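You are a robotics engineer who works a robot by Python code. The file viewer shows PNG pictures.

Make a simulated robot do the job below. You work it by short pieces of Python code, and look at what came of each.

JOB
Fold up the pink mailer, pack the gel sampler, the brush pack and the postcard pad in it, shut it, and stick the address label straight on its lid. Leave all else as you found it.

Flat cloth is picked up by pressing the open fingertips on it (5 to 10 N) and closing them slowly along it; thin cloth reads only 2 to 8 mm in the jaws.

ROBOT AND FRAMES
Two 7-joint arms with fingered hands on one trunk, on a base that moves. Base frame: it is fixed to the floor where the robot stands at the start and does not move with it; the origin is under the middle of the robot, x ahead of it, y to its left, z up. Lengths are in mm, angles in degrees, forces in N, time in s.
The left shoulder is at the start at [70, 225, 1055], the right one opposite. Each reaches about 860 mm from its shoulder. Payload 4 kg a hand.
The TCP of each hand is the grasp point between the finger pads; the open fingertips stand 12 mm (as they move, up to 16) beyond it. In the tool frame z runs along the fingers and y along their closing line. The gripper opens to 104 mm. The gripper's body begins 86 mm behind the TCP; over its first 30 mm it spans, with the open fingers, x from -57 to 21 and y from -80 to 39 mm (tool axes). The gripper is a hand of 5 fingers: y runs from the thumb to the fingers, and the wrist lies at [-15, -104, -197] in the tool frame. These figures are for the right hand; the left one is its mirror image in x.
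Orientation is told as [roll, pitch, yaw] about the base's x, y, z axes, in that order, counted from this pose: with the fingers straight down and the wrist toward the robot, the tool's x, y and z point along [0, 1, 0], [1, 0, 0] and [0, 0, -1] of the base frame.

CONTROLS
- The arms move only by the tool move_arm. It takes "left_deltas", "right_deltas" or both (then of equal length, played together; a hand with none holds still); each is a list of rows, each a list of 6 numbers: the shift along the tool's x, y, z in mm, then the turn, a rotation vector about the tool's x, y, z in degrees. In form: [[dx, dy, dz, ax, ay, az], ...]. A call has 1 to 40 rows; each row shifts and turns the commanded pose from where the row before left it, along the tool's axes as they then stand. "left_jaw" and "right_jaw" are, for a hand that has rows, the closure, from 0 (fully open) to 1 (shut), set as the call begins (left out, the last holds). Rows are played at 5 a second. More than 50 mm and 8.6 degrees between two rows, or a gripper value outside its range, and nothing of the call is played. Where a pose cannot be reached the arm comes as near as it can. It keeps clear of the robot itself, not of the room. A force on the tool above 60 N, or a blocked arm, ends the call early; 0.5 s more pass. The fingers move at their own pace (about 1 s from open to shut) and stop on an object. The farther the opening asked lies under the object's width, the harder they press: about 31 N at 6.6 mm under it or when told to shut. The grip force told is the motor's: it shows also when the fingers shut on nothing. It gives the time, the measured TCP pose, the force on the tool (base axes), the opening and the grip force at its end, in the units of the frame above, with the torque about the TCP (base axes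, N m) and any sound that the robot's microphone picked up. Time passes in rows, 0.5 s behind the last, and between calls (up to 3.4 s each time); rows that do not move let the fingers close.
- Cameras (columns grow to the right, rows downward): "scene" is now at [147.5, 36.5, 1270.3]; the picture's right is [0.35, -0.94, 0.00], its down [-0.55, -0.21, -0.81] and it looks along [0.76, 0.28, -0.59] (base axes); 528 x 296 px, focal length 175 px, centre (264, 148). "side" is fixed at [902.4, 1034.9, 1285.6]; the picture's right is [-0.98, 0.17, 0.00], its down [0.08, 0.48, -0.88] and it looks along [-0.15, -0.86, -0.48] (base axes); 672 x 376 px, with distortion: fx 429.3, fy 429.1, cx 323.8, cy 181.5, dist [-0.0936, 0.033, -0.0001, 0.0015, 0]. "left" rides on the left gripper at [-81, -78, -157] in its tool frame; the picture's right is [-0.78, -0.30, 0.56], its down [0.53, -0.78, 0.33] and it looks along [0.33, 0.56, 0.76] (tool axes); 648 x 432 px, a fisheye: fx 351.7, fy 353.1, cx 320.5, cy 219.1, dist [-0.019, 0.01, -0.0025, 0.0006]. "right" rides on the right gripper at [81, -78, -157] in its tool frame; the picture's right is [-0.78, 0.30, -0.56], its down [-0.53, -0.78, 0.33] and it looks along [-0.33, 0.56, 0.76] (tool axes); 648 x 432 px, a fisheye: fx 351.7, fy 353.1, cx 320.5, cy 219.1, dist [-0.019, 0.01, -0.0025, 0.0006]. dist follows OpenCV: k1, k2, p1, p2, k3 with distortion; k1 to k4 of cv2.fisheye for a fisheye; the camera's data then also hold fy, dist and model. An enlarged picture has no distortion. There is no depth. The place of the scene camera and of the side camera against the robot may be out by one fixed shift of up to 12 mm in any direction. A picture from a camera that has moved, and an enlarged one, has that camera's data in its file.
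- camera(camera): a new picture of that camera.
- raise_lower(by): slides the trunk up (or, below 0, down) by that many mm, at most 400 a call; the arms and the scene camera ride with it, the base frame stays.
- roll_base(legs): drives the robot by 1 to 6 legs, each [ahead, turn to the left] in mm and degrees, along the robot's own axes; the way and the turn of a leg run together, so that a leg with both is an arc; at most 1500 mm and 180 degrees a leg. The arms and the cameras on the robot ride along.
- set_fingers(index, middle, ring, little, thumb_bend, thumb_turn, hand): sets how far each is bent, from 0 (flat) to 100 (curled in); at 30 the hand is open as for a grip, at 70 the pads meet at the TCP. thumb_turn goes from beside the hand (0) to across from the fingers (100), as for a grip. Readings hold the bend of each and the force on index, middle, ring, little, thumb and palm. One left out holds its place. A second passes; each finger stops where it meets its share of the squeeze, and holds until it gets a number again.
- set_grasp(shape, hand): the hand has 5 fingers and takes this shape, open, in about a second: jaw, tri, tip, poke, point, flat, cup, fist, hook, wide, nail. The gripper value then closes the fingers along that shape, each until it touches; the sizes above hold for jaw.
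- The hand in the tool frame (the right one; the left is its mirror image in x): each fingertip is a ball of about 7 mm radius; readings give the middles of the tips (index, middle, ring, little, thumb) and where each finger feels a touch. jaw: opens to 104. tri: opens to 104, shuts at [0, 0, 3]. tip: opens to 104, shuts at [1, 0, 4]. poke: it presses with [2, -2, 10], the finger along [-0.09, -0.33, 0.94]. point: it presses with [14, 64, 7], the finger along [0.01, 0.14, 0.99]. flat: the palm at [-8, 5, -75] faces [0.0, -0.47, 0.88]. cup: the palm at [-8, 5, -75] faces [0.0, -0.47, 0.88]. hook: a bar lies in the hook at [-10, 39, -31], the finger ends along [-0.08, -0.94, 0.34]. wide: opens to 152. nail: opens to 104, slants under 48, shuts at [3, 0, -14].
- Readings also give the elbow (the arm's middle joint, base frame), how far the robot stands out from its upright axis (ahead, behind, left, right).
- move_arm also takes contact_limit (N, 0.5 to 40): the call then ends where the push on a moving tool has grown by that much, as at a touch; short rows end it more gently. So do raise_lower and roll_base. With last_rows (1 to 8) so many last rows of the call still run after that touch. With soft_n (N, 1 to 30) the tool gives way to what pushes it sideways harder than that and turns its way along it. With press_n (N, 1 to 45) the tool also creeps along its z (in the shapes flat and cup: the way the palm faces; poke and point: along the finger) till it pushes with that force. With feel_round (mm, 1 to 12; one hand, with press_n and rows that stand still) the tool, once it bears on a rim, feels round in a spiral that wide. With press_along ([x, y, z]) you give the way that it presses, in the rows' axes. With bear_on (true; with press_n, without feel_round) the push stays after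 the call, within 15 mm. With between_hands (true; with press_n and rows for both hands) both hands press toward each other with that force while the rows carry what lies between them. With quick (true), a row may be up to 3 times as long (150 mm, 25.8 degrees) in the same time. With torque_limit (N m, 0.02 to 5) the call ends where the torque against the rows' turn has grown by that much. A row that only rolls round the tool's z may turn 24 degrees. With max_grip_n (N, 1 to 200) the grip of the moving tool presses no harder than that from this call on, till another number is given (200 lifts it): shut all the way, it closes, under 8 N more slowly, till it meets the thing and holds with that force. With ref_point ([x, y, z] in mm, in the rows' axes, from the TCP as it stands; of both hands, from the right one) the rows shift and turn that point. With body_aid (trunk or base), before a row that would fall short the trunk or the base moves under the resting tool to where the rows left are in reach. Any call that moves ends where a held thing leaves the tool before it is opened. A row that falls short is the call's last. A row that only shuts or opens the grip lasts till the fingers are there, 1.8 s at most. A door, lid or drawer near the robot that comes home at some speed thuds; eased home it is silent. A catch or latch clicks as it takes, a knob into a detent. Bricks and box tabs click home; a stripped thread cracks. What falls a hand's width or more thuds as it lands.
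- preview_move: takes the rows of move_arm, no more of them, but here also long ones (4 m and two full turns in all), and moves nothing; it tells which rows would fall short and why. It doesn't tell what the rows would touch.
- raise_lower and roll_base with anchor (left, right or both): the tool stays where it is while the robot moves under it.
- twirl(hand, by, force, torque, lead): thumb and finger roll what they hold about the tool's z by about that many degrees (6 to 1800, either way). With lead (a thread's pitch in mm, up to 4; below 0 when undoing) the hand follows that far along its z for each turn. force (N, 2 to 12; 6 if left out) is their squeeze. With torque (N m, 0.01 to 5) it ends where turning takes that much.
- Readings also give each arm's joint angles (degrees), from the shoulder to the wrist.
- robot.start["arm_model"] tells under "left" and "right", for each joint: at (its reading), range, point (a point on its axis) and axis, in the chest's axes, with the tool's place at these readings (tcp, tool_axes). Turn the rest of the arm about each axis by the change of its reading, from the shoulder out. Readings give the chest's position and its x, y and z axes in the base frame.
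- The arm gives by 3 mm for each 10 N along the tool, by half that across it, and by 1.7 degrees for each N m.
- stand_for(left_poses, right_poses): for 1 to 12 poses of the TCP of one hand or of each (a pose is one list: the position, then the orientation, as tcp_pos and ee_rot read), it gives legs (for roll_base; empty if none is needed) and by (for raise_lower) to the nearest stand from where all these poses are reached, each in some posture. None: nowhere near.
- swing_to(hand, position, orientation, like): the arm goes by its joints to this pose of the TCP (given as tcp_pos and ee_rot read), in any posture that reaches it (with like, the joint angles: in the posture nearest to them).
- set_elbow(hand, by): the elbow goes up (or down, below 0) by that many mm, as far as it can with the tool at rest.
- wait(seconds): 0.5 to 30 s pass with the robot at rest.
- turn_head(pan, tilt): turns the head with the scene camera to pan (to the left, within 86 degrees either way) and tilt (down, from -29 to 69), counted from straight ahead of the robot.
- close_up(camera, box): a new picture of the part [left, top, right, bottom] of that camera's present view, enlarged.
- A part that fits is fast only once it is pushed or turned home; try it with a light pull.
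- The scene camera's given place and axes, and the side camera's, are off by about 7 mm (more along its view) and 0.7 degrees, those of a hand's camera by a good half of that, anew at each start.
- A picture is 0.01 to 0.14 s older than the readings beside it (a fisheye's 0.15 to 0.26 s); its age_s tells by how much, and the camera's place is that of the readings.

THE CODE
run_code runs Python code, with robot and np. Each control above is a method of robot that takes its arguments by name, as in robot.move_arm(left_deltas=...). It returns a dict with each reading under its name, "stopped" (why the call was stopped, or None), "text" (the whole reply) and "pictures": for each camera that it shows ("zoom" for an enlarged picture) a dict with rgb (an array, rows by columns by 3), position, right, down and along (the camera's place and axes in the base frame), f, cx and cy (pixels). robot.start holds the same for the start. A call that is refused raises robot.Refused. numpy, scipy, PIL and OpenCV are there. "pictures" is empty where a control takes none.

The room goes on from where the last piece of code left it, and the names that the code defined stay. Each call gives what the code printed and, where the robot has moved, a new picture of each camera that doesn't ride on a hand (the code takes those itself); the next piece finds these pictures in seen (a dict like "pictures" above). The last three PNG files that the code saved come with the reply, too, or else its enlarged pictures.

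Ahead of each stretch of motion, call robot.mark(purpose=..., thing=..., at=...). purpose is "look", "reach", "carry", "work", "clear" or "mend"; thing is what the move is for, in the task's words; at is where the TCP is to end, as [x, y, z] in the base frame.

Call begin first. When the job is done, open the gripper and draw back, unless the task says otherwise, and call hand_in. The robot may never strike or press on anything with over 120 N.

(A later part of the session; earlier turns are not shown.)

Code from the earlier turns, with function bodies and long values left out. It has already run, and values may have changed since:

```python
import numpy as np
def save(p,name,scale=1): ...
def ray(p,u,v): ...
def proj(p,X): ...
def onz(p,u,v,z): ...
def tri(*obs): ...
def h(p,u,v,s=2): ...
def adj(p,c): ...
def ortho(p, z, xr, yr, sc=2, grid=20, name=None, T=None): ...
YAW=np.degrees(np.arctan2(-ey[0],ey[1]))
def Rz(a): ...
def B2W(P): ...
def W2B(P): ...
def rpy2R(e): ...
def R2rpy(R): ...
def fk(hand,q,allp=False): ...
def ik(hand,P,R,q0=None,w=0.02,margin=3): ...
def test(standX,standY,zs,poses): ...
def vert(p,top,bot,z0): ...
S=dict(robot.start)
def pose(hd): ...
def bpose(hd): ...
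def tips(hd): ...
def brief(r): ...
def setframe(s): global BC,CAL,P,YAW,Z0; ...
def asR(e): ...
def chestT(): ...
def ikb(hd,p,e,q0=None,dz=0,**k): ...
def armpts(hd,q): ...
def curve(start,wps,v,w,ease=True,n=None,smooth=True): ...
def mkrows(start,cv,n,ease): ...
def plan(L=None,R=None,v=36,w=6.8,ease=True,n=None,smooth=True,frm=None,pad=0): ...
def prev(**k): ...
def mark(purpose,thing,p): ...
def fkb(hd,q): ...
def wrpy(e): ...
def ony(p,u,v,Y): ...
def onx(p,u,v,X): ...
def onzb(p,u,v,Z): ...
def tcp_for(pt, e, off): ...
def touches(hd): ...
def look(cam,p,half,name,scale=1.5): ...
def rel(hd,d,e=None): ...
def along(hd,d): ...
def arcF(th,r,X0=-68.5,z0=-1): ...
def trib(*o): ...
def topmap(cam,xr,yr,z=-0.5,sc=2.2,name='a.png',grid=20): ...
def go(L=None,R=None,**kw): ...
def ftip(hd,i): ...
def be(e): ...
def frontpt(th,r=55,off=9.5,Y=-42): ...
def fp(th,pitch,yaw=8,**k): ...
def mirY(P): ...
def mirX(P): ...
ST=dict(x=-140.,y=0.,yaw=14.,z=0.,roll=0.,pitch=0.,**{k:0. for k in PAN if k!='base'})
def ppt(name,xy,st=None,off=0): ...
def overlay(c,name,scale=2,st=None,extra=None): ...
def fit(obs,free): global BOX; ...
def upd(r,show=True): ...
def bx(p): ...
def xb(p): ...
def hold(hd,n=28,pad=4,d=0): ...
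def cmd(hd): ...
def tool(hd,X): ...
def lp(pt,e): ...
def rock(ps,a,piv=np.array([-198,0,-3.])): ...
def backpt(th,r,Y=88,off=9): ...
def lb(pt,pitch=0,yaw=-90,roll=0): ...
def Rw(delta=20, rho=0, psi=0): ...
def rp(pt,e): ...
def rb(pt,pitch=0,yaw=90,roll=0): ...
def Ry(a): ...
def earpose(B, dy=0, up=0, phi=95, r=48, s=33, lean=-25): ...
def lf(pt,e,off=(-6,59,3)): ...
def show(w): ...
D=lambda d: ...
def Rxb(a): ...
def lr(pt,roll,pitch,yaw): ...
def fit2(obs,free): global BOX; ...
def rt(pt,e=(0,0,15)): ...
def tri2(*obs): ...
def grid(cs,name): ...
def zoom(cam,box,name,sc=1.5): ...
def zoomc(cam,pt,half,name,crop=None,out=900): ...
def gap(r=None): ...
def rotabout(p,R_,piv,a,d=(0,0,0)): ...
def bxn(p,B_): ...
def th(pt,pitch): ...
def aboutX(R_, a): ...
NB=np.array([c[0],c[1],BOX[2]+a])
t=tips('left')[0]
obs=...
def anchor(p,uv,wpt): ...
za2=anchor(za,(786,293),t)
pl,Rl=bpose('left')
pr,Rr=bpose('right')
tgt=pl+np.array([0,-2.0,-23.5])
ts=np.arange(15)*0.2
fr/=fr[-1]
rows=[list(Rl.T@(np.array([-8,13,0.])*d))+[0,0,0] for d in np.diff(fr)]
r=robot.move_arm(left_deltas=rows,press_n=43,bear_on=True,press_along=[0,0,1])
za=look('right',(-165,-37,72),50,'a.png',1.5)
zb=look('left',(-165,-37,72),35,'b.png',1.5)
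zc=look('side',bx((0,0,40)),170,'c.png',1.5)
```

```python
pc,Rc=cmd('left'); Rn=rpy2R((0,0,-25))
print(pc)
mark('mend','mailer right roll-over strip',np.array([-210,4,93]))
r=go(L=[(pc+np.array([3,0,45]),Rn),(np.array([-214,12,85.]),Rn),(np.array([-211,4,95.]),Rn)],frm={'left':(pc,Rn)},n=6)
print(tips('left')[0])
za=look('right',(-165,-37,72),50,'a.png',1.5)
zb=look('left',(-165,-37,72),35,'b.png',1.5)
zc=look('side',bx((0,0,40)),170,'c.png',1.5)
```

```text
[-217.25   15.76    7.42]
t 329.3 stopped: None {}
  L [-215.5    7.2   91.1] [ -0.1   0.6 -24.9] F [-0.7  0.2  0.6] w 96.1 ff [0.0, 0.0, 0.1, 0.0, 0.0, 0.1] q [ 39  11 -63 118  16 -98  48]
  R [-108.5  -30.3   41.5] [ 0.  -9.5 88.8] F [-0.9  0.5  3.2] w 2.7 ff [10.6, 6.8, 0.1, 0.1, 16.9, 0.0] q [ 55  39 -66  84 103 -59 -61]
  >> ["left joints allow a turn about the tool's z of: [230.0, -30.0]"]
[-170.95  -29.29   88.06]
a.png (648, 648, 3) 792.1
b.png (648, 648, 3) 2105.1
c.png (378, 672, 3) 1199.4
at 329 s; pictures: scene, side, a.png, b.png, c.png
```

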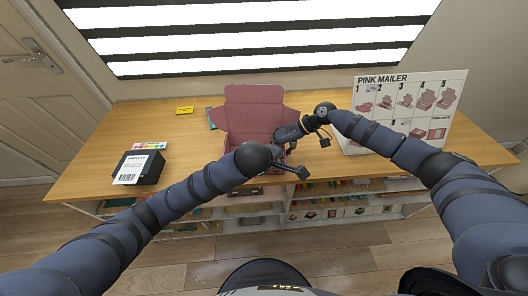

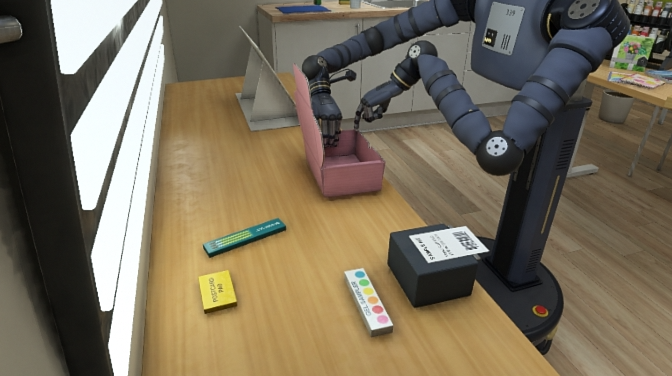

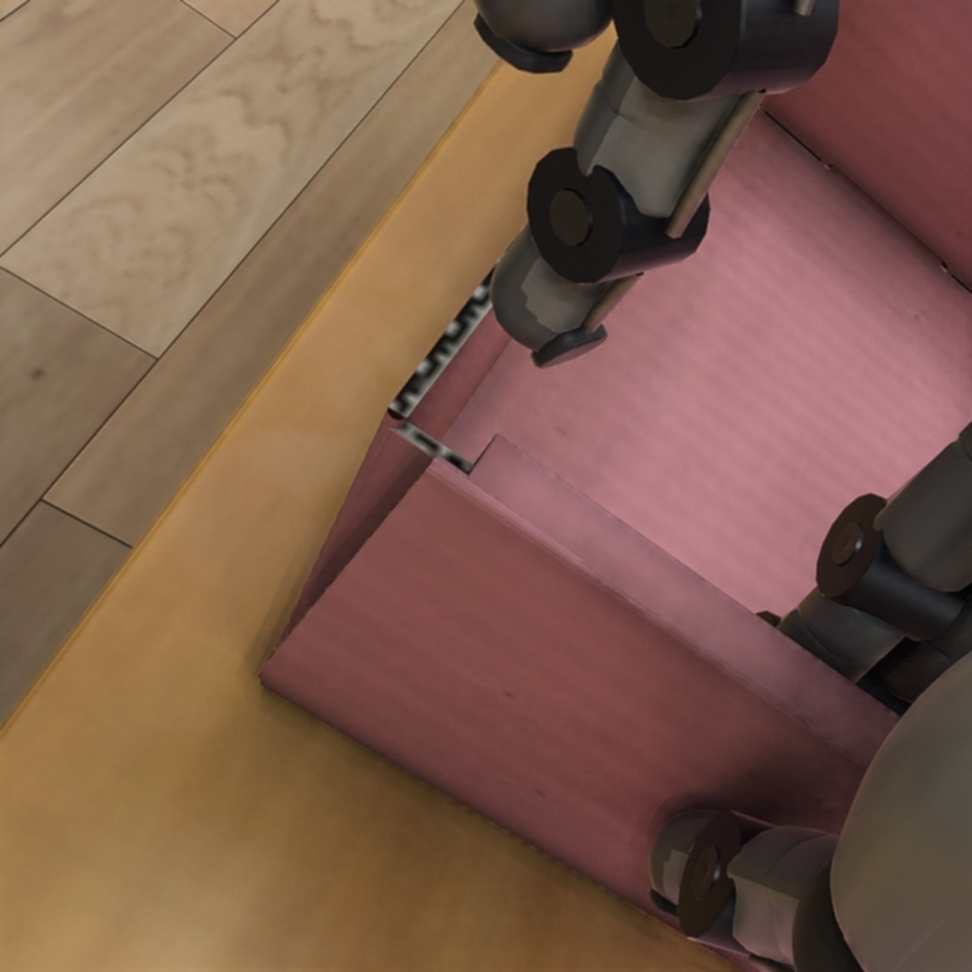

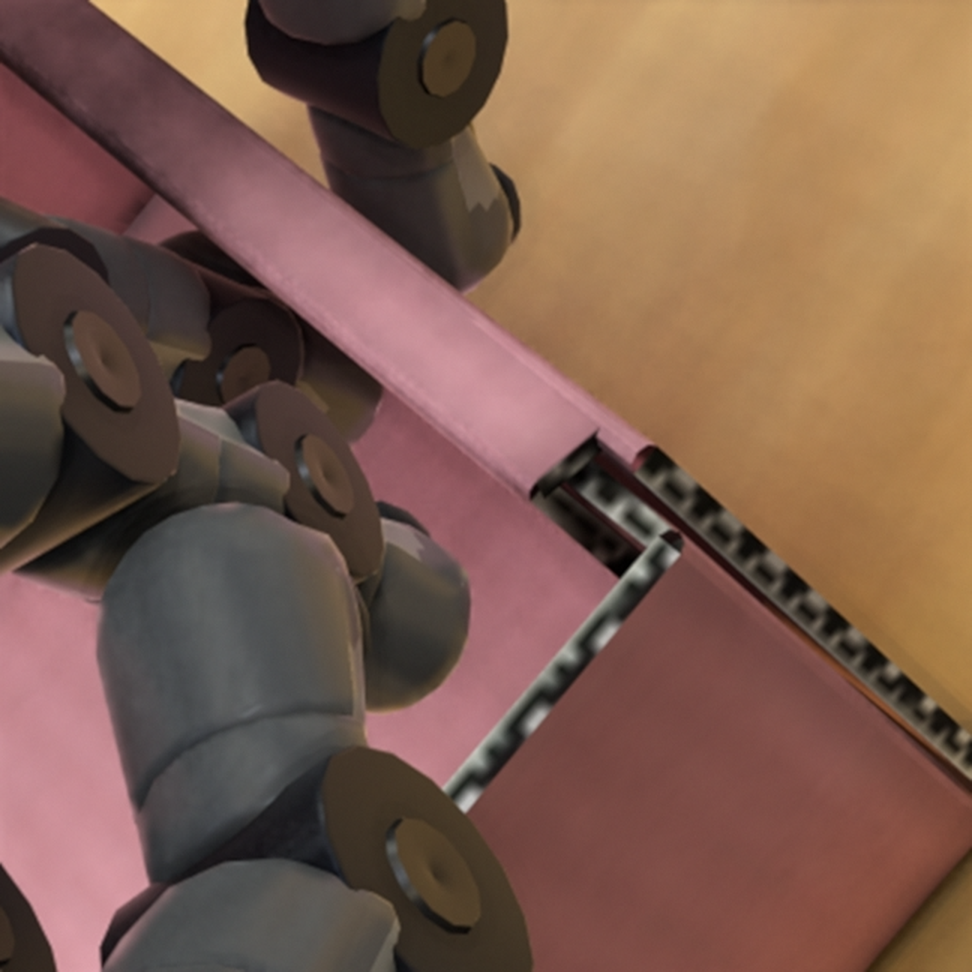

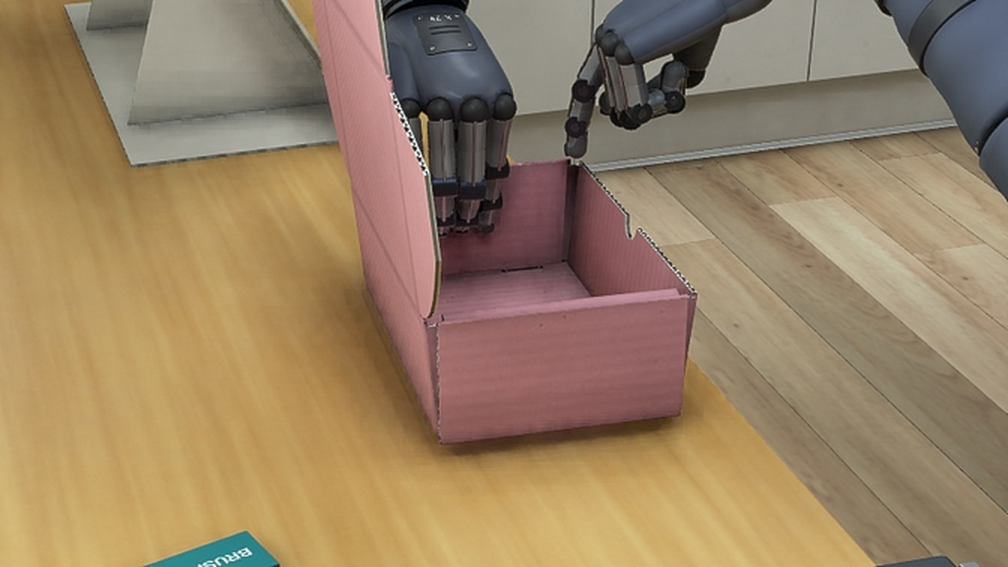

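```python
t=tips('left')[0]; print(S['left_fingertips'][0],S['left_bend'])
print('kin tip in L cam',np.array(proj(zb,B2W(t)))*1.5,'in R cam',np.array(proj(za,B2W(t)))*1.5)
print('ball',tri2(h(za,545,294,1.5),h(zb,378,618,1.5)), t)
ic=tri2(h(za,497,436,1.5),h(zb,535,495,1.5)); oc=tri2(h(za,434,459,1.5),h(zb,650,452,1.5)); print(ic,oc)
z=ic[0][2]
for uv in [(535,495),(380,380),(150,190),(0,65)]: print('inner',onzb(*h(zb,*uv,1.5),z-1))
for uv in [(650,447),(470,297),(300,160),(85,0)]: print('outer',onzb(*h(zb,*uv,1.5),z-2))
print('bottom',tri2(h(za,262,682,1.5),h(zb,985,790,1.5)))
```

```text
[-14.4, 55.8, 2.5] [33.0, 100.0, 100.0, 100.0, 99.0, 87.0]
kin tip in L cam [[346.65 535.85]] in R cam [[583.54 349.91]]
ball (array([-177.79,  -26.02,   88.57]), [0.2, 0.2]) [-170.95  -29.29   88.06]
(array([-173.93,  -38.89,   78.25]), [0.5, 0.5]) (array([-178.77,  -45.65,   77.01]), [0.8, 0.8])
inner [-173.62  -39.15   77.25]
inner [-154.94  -39.74   77.25]
inner [-121.89  -42.05   77.25]
inner [-96.86 -43.87  77.25]
outer [-178.8   -46.42   76.25]
outer [-156.68  -48.57   76.25]
outer [-133.32  -50.56   76.25]
outer [-100.16  -52.51   76.25]
bottom (array([-176.32,  -41.94,    6.73]), [0.4, 0.4])
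at 329 s; pictures: none, as the robot has not moved
```

```python
r=robot.wait(seconds=0.5); upd(r)
t=tips('left')[0]; print(S['left_fingertips'][0],S['left_bend'],t)
za=look('right',(-165,-37,78),35,'a.png',1.5)
zb=look('left',(-165,-37,78),30,'b.png',1.5)
print('kin tip in L cam',np.array(proj(zb,B2W(t)))*1.5,'in R cam',np.array(proj(za,B2W(t)))*1.5)
```

```text
t 329.8 stopped: None {}
  L [-215.7    7.    91.4] [ -0.1   0.5 -24.9] F [-0.2 -0.2 -0.6] w 96.1 ff [0.1, 0.1, 0.0, 0.0, 0.0, 0.0] q [ 39  11 -63 118  16 -98  48]
  R [-108.4  -30.3   41.5] [ 0.  -9.4 88.8] F [-1.9  1.1  3.4] w 2.7 ff [10.8, 6.9, 0.0, 0.0, 17.0, 0.1] q [ 55  39 -66  84 103 -59 -61]
[-13.7, 62.2, 0.6] [29.0, 100.0, 100.0, 100.0, 99.0, 87.0] [-165.07  -31.62   90.3 ]
a.png (648, 648, 3) 1173.5
b.png (648, 648, 3) 2417.3
kin tip in L cam [[322.96 488.85]] in R cam [[621.38 367.98]]
at 330 s; pictures: scene, side, a.png, b.png
```

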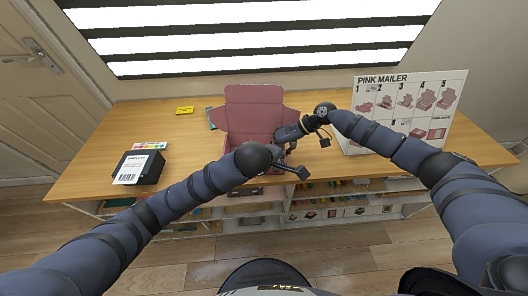

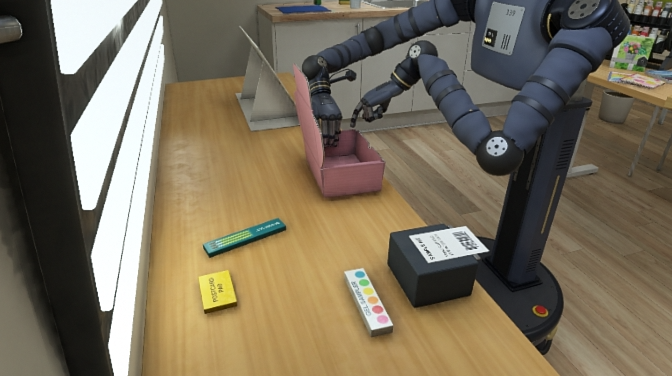

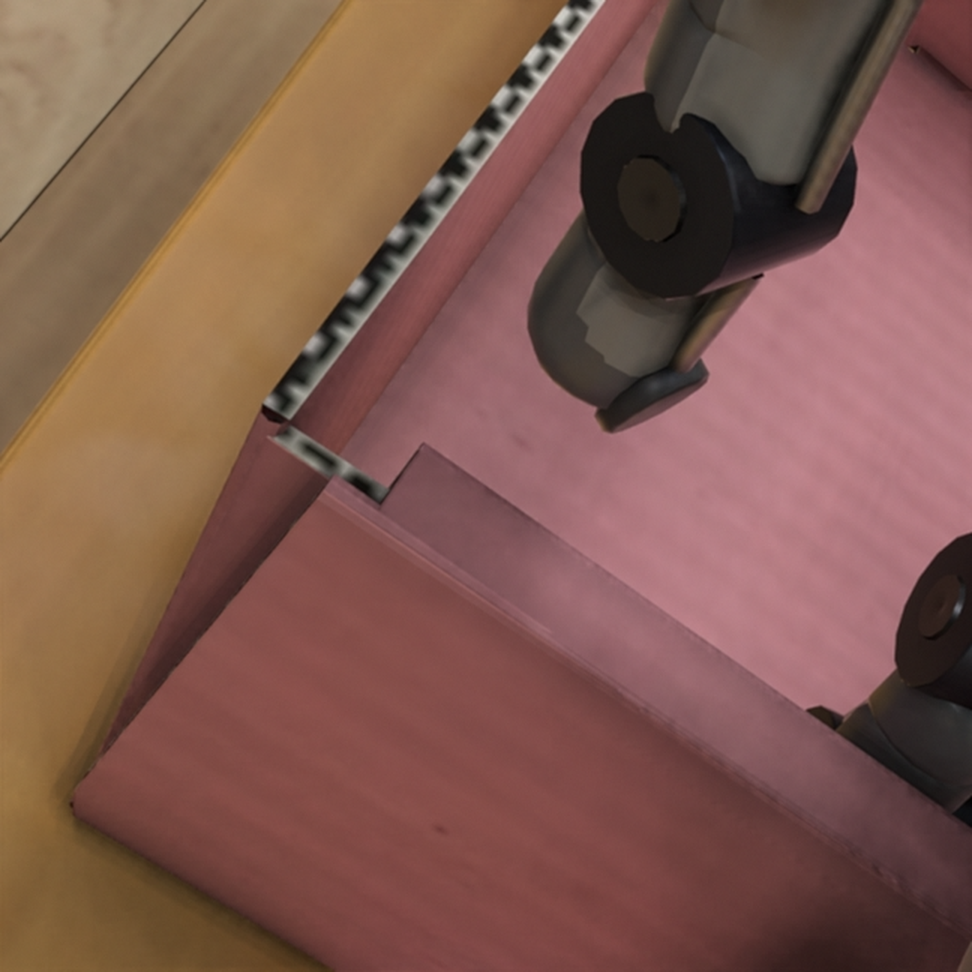

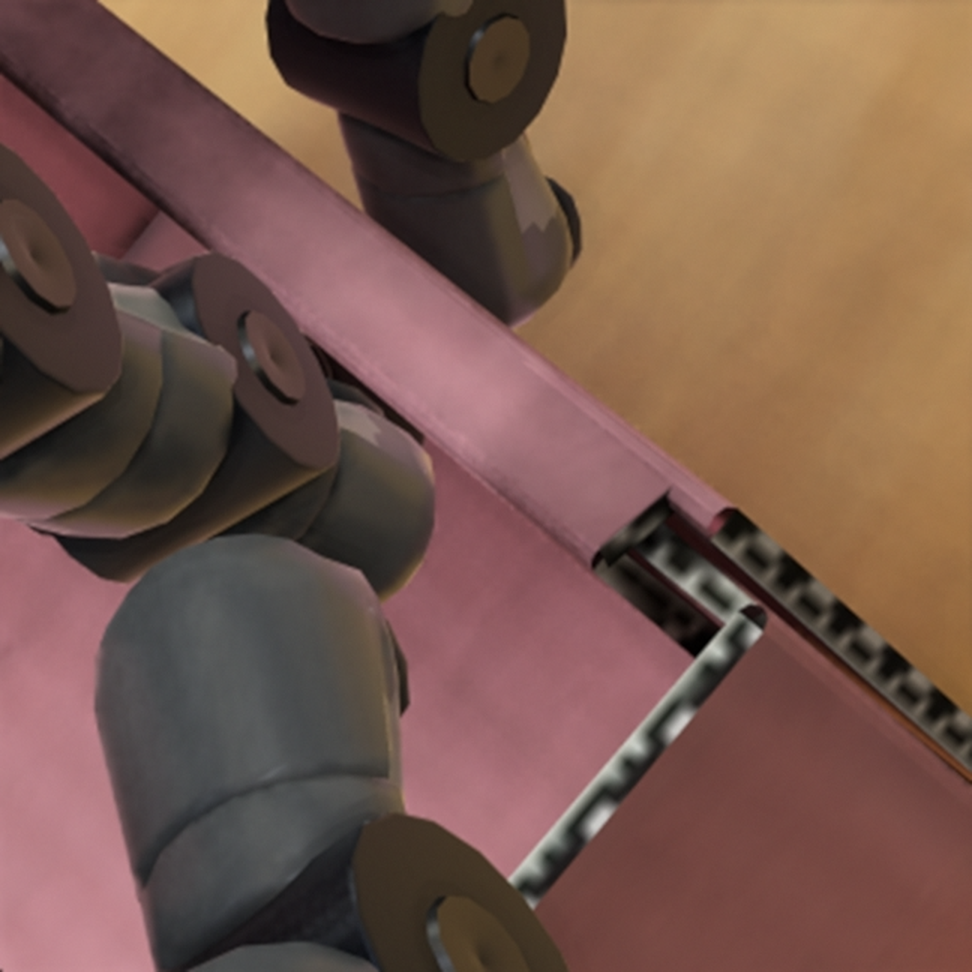

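```python
pl,Rl=bpose('left')
tgt=pl+np.array([6,-8.8,-5])
mark('work','mailer right roll-over strip',tgt+np.array([0,0,-12]))
r=go(L=[(pl+np.array([5,-8,-1]),Rl),(tgt,Rl)],n=2)
r=hold('left',14,7)
print(tips('left')[0],r.get('left_touch'))
za=look('right',(-165,-39,74),35,'a.png',1.5)
zb=look('left',(-165,-39,74),30,'b.png',1.5)
zc=look('side',bx((0,0,40)),170,'c.png',1.5)
```

```text
t 330.6 stopped: None {}
  L [-209.5   -2.2   86. ] [ -0.1   0.6 -24.9] F [ 0.3 -0.7 -0.2] w 96.1 ff [0.0, 0.0, 0.0, 0.1, 0.0, 0.0] q [ 40   9 -63 115  16 -96  47]
  R [-108.3  -30.2   41.5] [ 0.  -9.4 88.8] F [-1.5 -0.1  3.3] w 2.7 ff [10.8, 6.8, 0.1, 0.1, 17.3, 0.0] q [ 55  39 -66  84 103 -59 -61]
  >> ["left joints allow a turn about the tool's z of: [230.0, -30.0]"]
t 332.4 stopped: None {}
  L [-209.4   -4.2   76.3] [ -0.5  -1.6 -25.2] F [-4.3  1.4 12.8] w 0.3 ff [12.4, 0.0, 0.0, 0.0, 0.0, 0.0] q [ 38  10 -64 115  13 -92  48]
  R [-108.6  -30.9   42.1] [-0.1 -9.4 88.8] F [ 1.3 -1.8  2.1] w 2.7 ff [10.5, 5.6, 0.0, 0.1, 17.3, 0.0] q [ 55  39 -66  84 103 -59 -61]
  >> ["left joints allow a turn about the tool's z of: [230.0, -40.0]"]
[-157.9   -44.3    78.72] [[-12.1, 66.4, 3.9], None, None, None, None]
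a.png (648, 648, 3) 1204.7
b.png (648, 648, 3) 2328.1
c.png (378, 672, 3) 1199.4
at 332 s; pictures: scene, side, a.png, b.png, c.png
```

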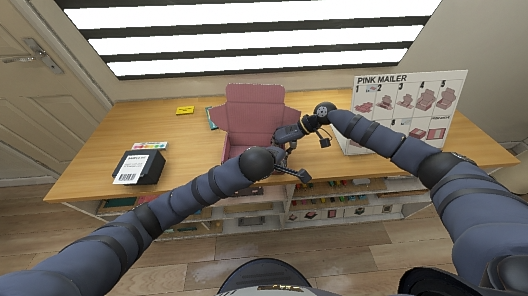

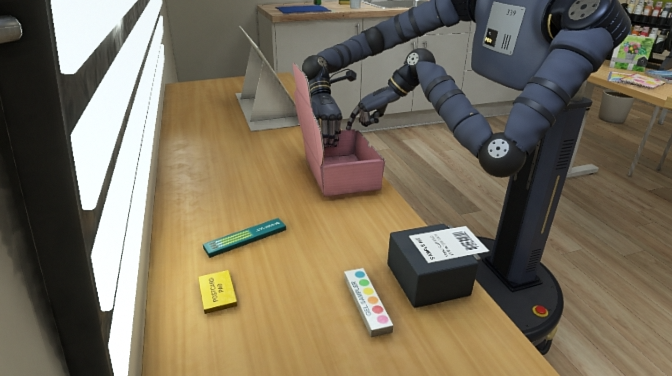

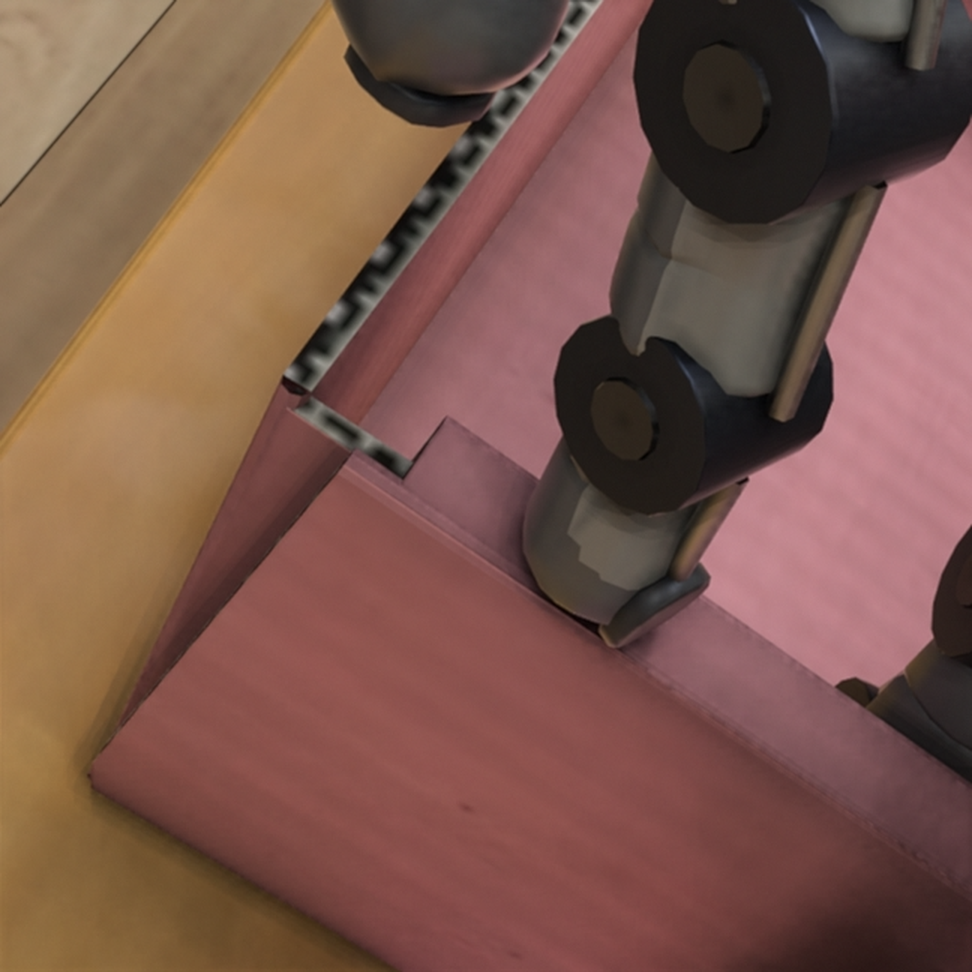

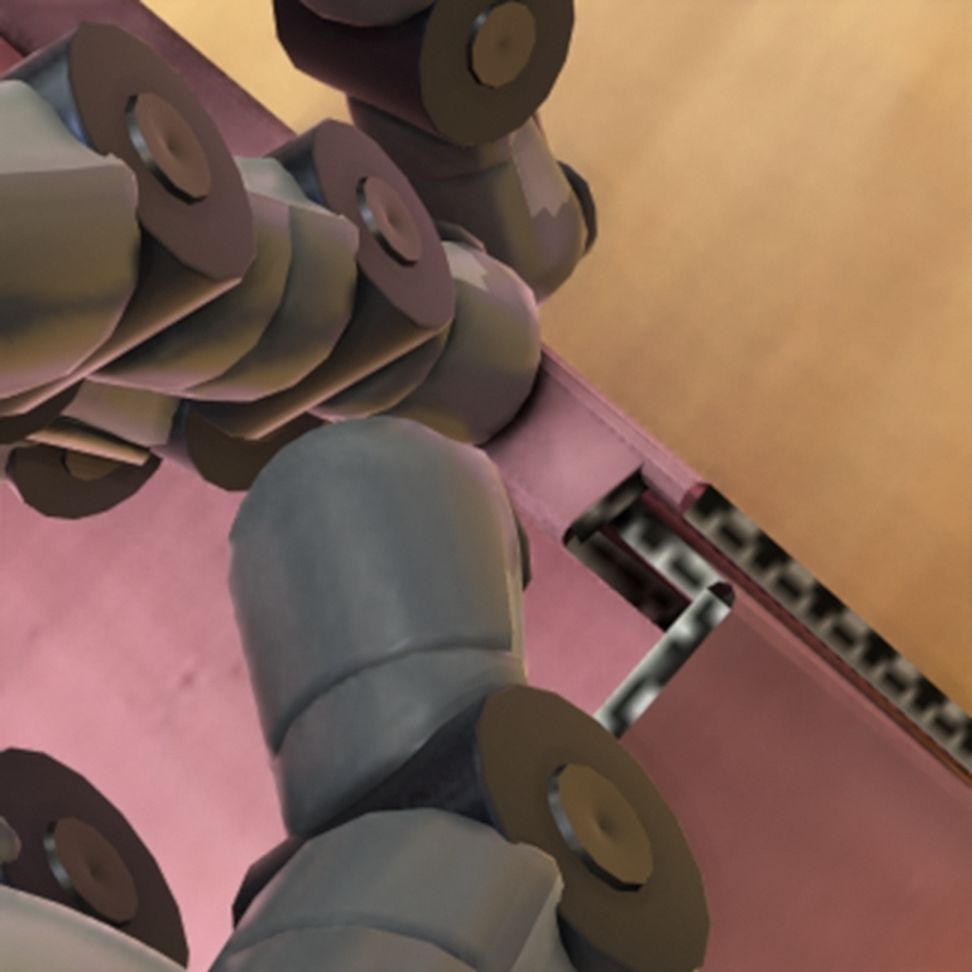

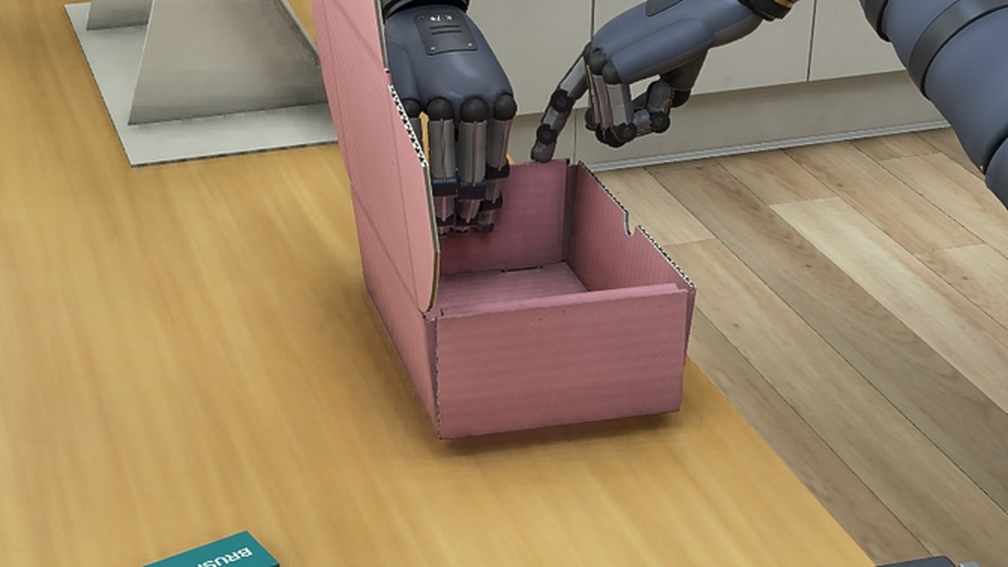

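```python
def strip_rel():
    t=tips('left')[0]; return t
for uv in [(567,540),(500,480),(700,485),(545,345)]: print(onzb(*h(zb,*uv,1.5),72.5))
Rn=rpy2R((0,0,-25))
def lpress(d,N,n=3,pad=2,lead=0):
    rows=[[0]*6]*lead+[list(Rn.T@(np.array(d,float)/n))+[0,0,0]]*n+[[0]*6]*pad
    r=robot.move_arm(left_deltas=rows,press_n=N,bear_on=True,press_along=[0,0,1]); upd(r); print(tips('left')[0],r.get('left_touch')); return r
r=lpress((-3,6.5,0),16)
za=look('right',(-165,-39,74),35,'a.png',1.5)
zb=look('left',(-165,-39,74),30,'b.png',1.5)
zc=look('side',bx((0,0,40)),170,'c.png',1.5)
```

```text
[-171.57  -39.54   72.5 ]
[-163.93  -40.07   72.5 ]
[-177.76  -47.     72.5 ]
[-160.2   -48.71   72.5 ]
t 333.9 stopped: None {}
  L [-211.3    1.3   75. ] [ -0.6  -1.9 -25.3] F [ 0.2 -0.4 14.7] w 0.3 ff [14.3, 0.1, 0.0, 0.0, 0.0, 0.1] q [ 37  12 -64 116  13 -92  48]
  R [-107.9  -29.6   41.3] [-0.1 -9.4 88.8] F [1.3 3.3 2.5] w 2.7 ff [11.6, 6.8, 0.1, 0.0, 15.7, 0.0] q [ 55  39 -66  84 103 -59 -61]
[-157.58  -40.74   79.78] [[-12.2, 70.4, 1.5], None, None, None, None]
a.png (648, 648, 3) 1187.9
b.png (648, 648, 3) 2309.6
c.png (378, 672, 3) 1199.4
at 334 s; pictures: scene, side, a.png, b.png, c.png
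```

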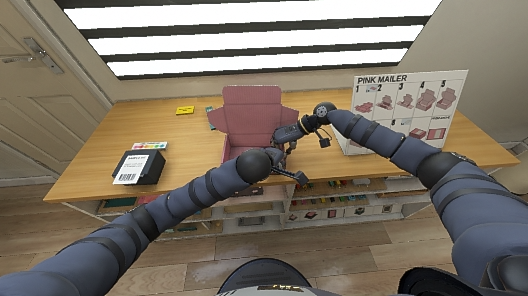

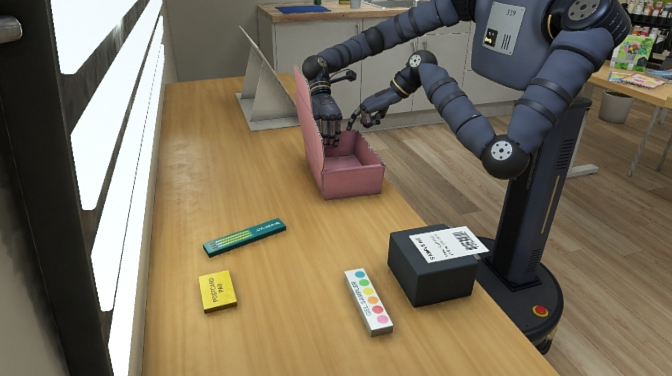

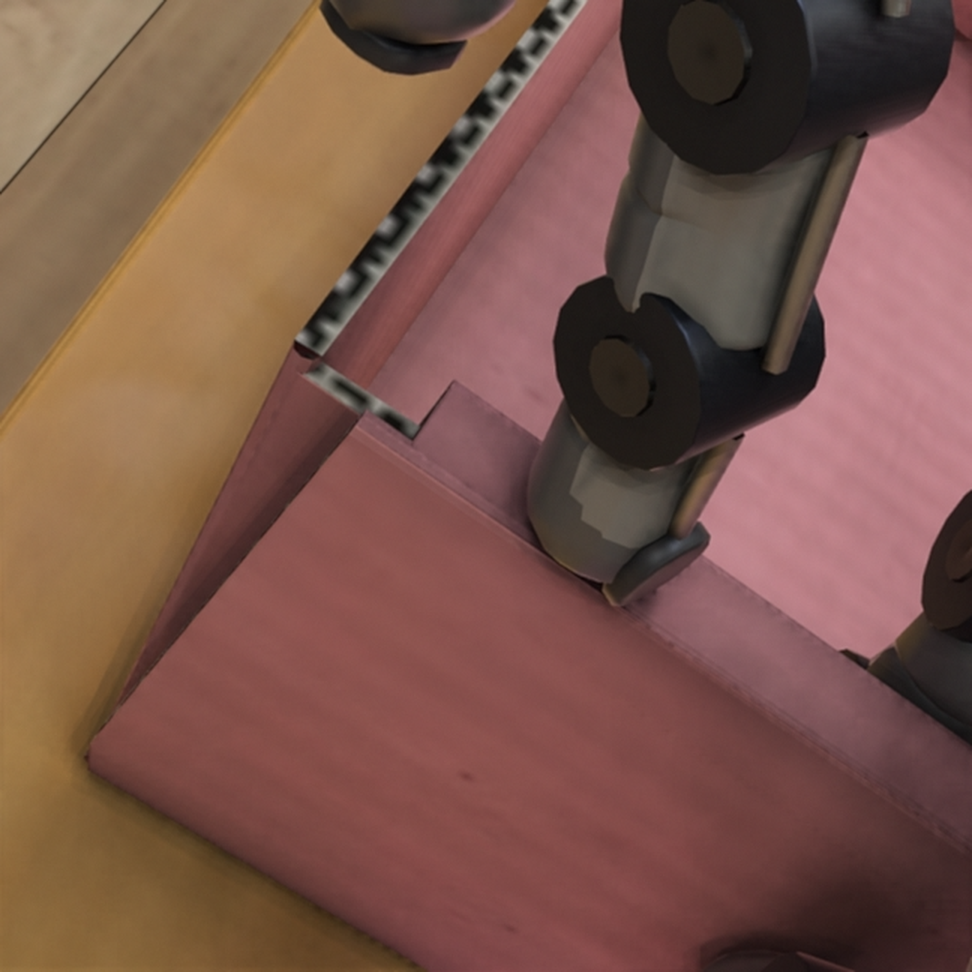

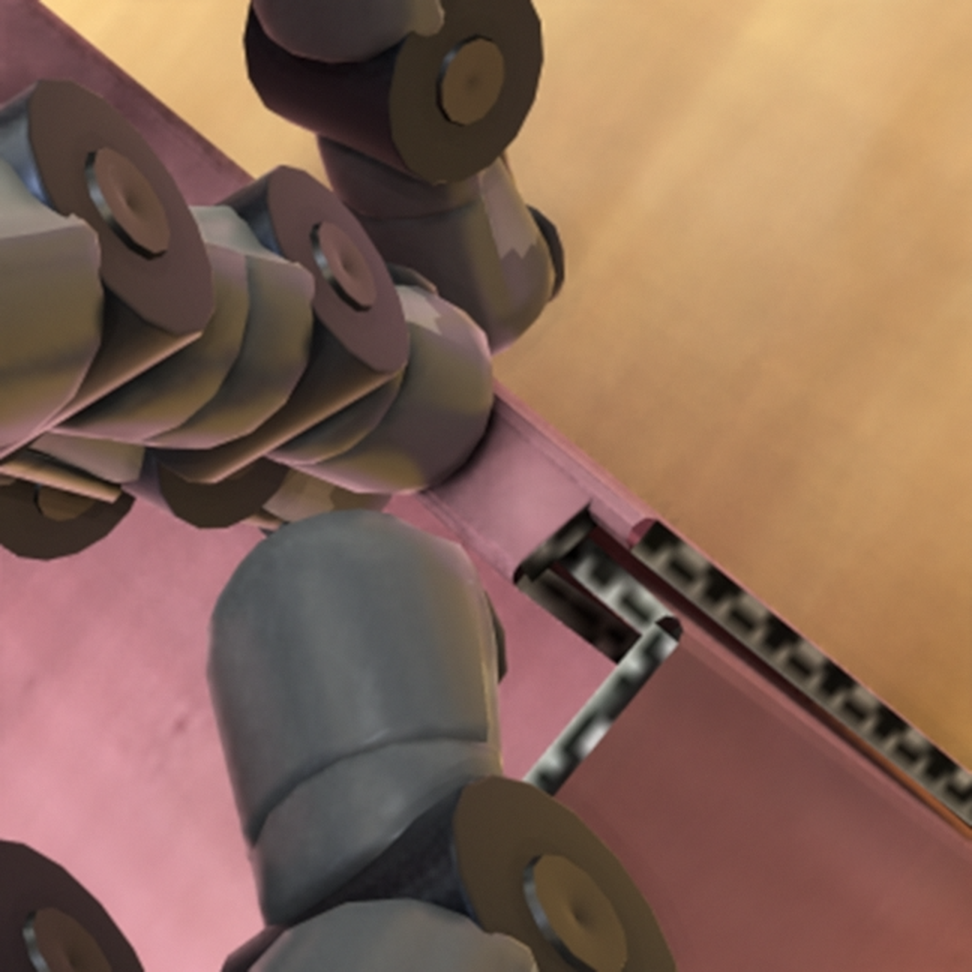

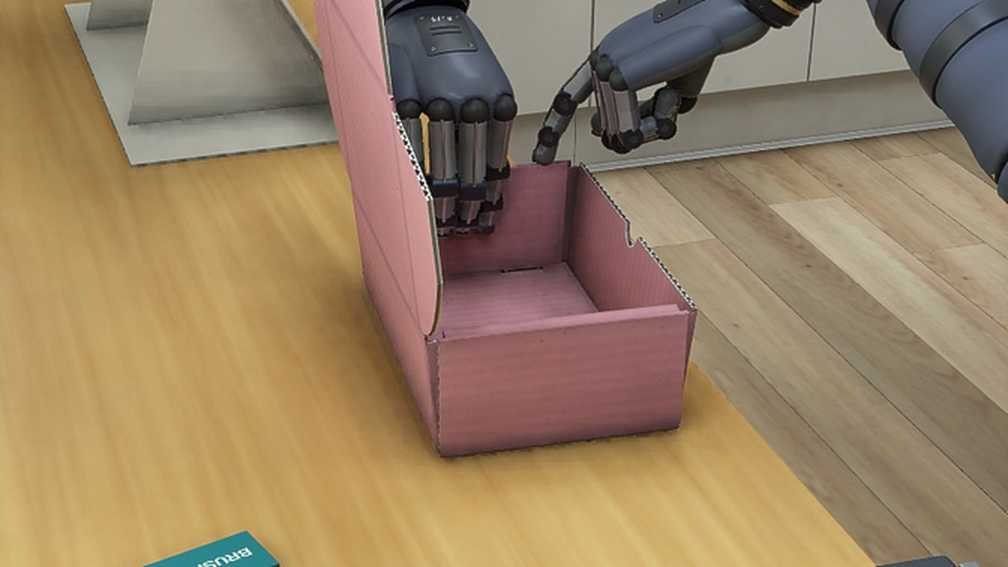

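```python
pr,Rr=bpose('right')
r=go(R=[(pr+np.array([0,2.5,0]),Rr)],n=1,pad=1,max_grip_n=7)
r=lpress((-3,7,0),30,n=4,pad=1)
zb=look('left',(-165,-39,74),30,'a.png',1.5)
r=lpress((-3,4.5,0),45,n=4,pad=3,lead=1)
zb=look('left',(-165,-39,74),30,'b.png',1.5)
zc=look('side',bx((0,0,40)),170,'c.png',1.5)
```

```text
t 334.8 stopped: None {'heard': 'click, click'}
  L [-210.8    0.3   73.2] [ -0.6  -2.3 -25.2] F [ 1.6 -2.8 16. ] w 0.3 ff [16.1, 0.0, 0.0, 0.0, 0.0, 0.0] q [ 37  12 -64 117  13 -92  48]
  R [-106.7  -29.3   42.4] [-0.1 -9.5 88.8] F [ 2.1 -1.5  0.7] w 4.1 ff [3.7, 1.1, 0.0, 0.0, 5.4, 0.1] q [ 55  39 -66  84 103 -59 -61]
  >> ["right joints allow a turn about the tool's z of: [200.0, -130.0]", 'heard: click, click']
t 336.3 stopped: None {}
  L [-212.     3.9   68.5] [ -1.   -4.2 -25.5] F [ 2.6 -6.5 25.1] w 0.3 ff [26.0, 0.0, 0.0, 0.0, 0.0, 0.1] q [ 36  14 -64 118  11 -89  48]
  R [-107.3  -29.7   42.6] [-0.3 -9.5 88.7] F [ 2.2 -0.8  1.2] w 4.3 ff [3.4, 1.7, 0.1, 0.0, 6.1, 0.0] q [ 55  39 -66  84 103 -59 -61]
[-158.04  -39.88   76.87] [[-13.9, 70.5, 1.2], None, None, None, None]
a.png (648, 648, 3) 2298.6
t 338.1 stopped: None {}
  L [-215.5    6.5   62. ] [ -1.9  -7.  -26. ] F [-1.6 -5.  41.8] w 0.3 ff [42.3, 0.1, 0.1, 0.1, 0.0, 0.0] q [ 34  16 -65 119   8 -85  49]
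  R [-110.   -29.1   42.9] [-0.4 -9.5 88.7] F [ 4.1 -0.8  0.6] w 4.3 ff [3.4, 1.4, 0.0, 0.1, 6.0, 0.1] q [ 54  39 -66  84 103 -59 -61]
[-157.15  -38.84   76.14] [[-16.0, 72.1, -2.1], None, None, None, None]
b.png (648, 648, 3) 2287.7
c.png (378, 672, 3) 1199.4
at 338 s; pictures: scene, side, a.png, b.png, c.png
```

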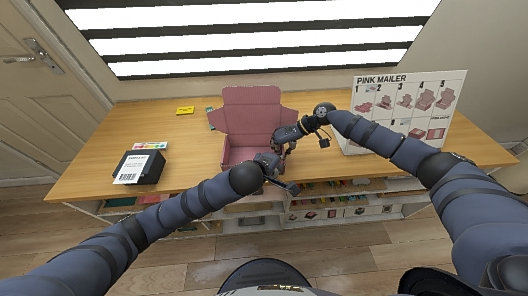

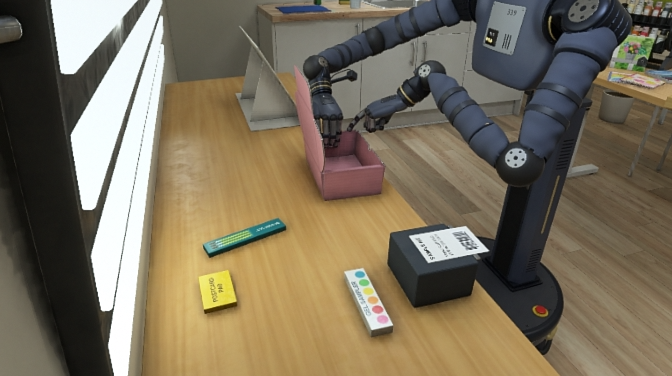

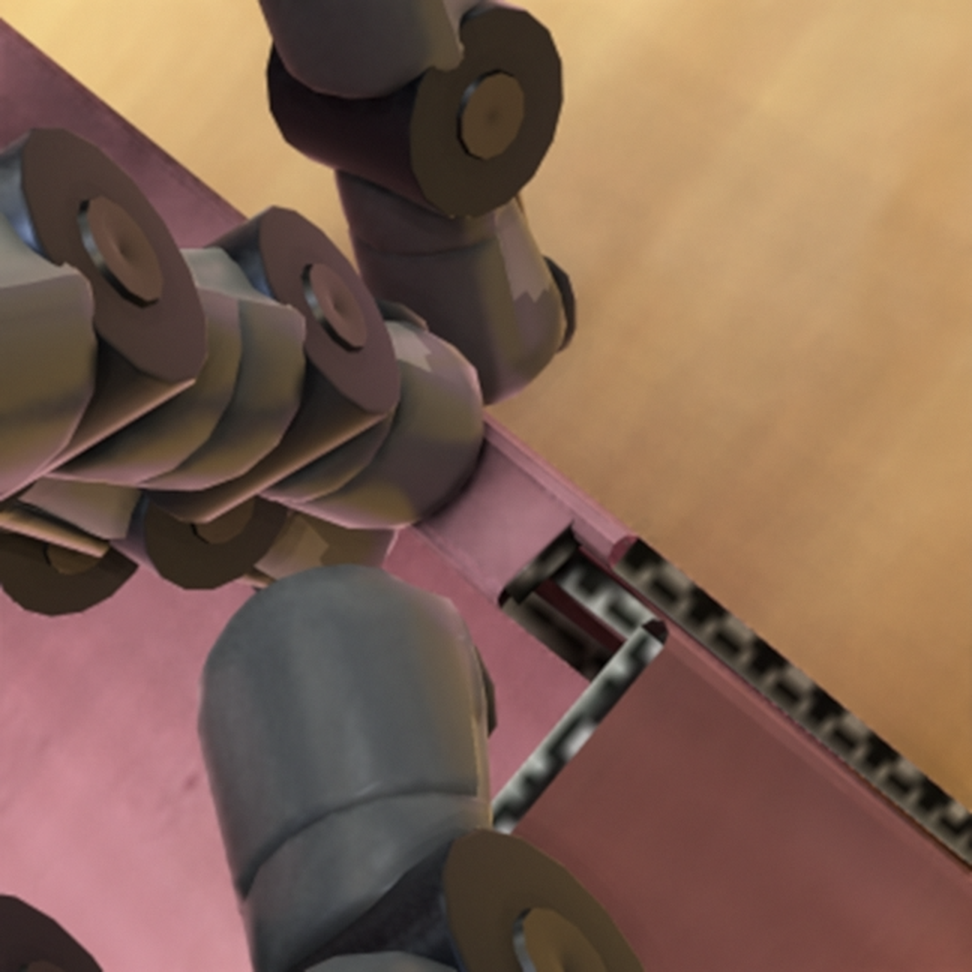

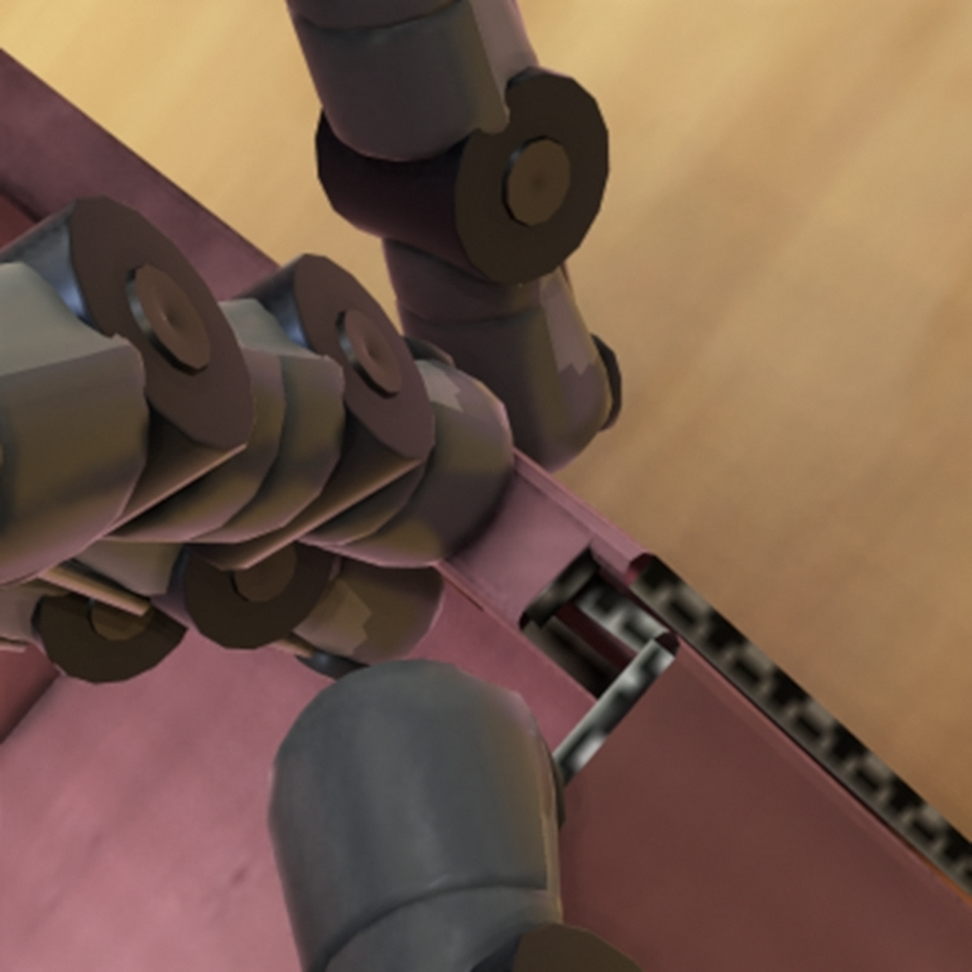

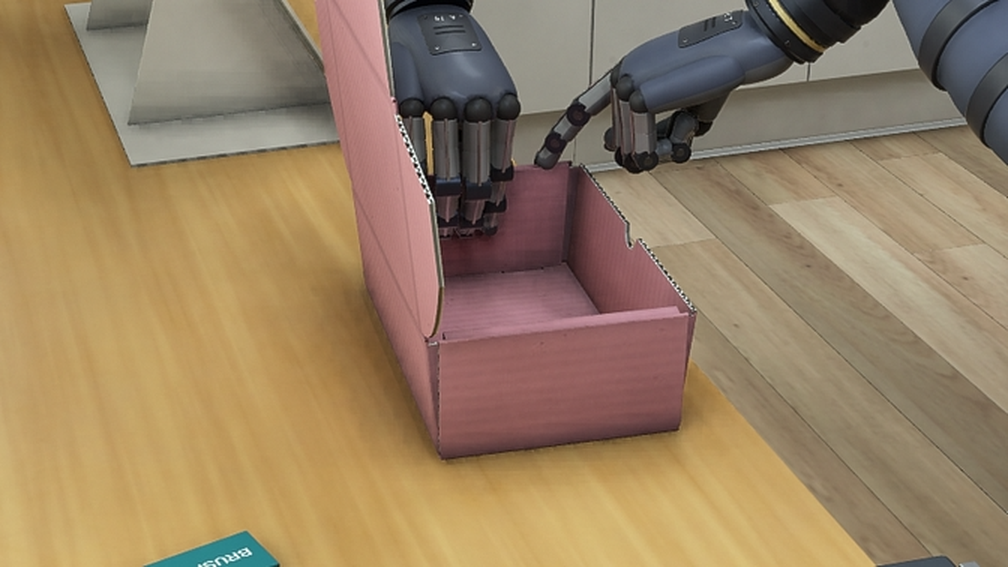

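```python
obs=[('oL',(70,111),h(zc,441,458,1.5),-1.2),('oL',(-70,111),h(zc,680,429,1.5),-1.2),('oL',(70,186),h(zc,440,343,1.5),-1.2),('oL',(-70,186),h(zc,688,316,1.5),-1.2),
('oR',(-70,-186),h(zb,650,557,1.5),-1.2),('F',(-142,-110),h(zb,668,642,1.5)),('F',(-142,110),h(zc,695,311,1.5)),('B',(142,110),h(zc,428,340,1.5))]
ST.update(z=0,roll=0,oL=90,oR=90,sR=88,iR=92,sL=88,iL=92,eFR=90,eBR=90); fit2(obs,['x','y','yaw','F','B'])
pa=look('side',(180,270,5),130,'a.png',1.5)
pb=look('side',(248,414,5),90,'b.png',1.5)
pc_=look('side',(10,511,5),110,'c.png',1.5)
```

```text
{'x': -98.8, 'y': 68.3, 'yaw': -4.2, 'F': 84.2, 'B': 83.3} res [1.9 2.3 4.2 4.6 4.7 2.2 1.1 0.3]
a.png (378, 672, 3) 1255.4
b.png (378, 672, 3) 1545.6
c.png (378, 672, 3) 1217.8
at 338 s; pictures: a.png, b.png, c.png
```

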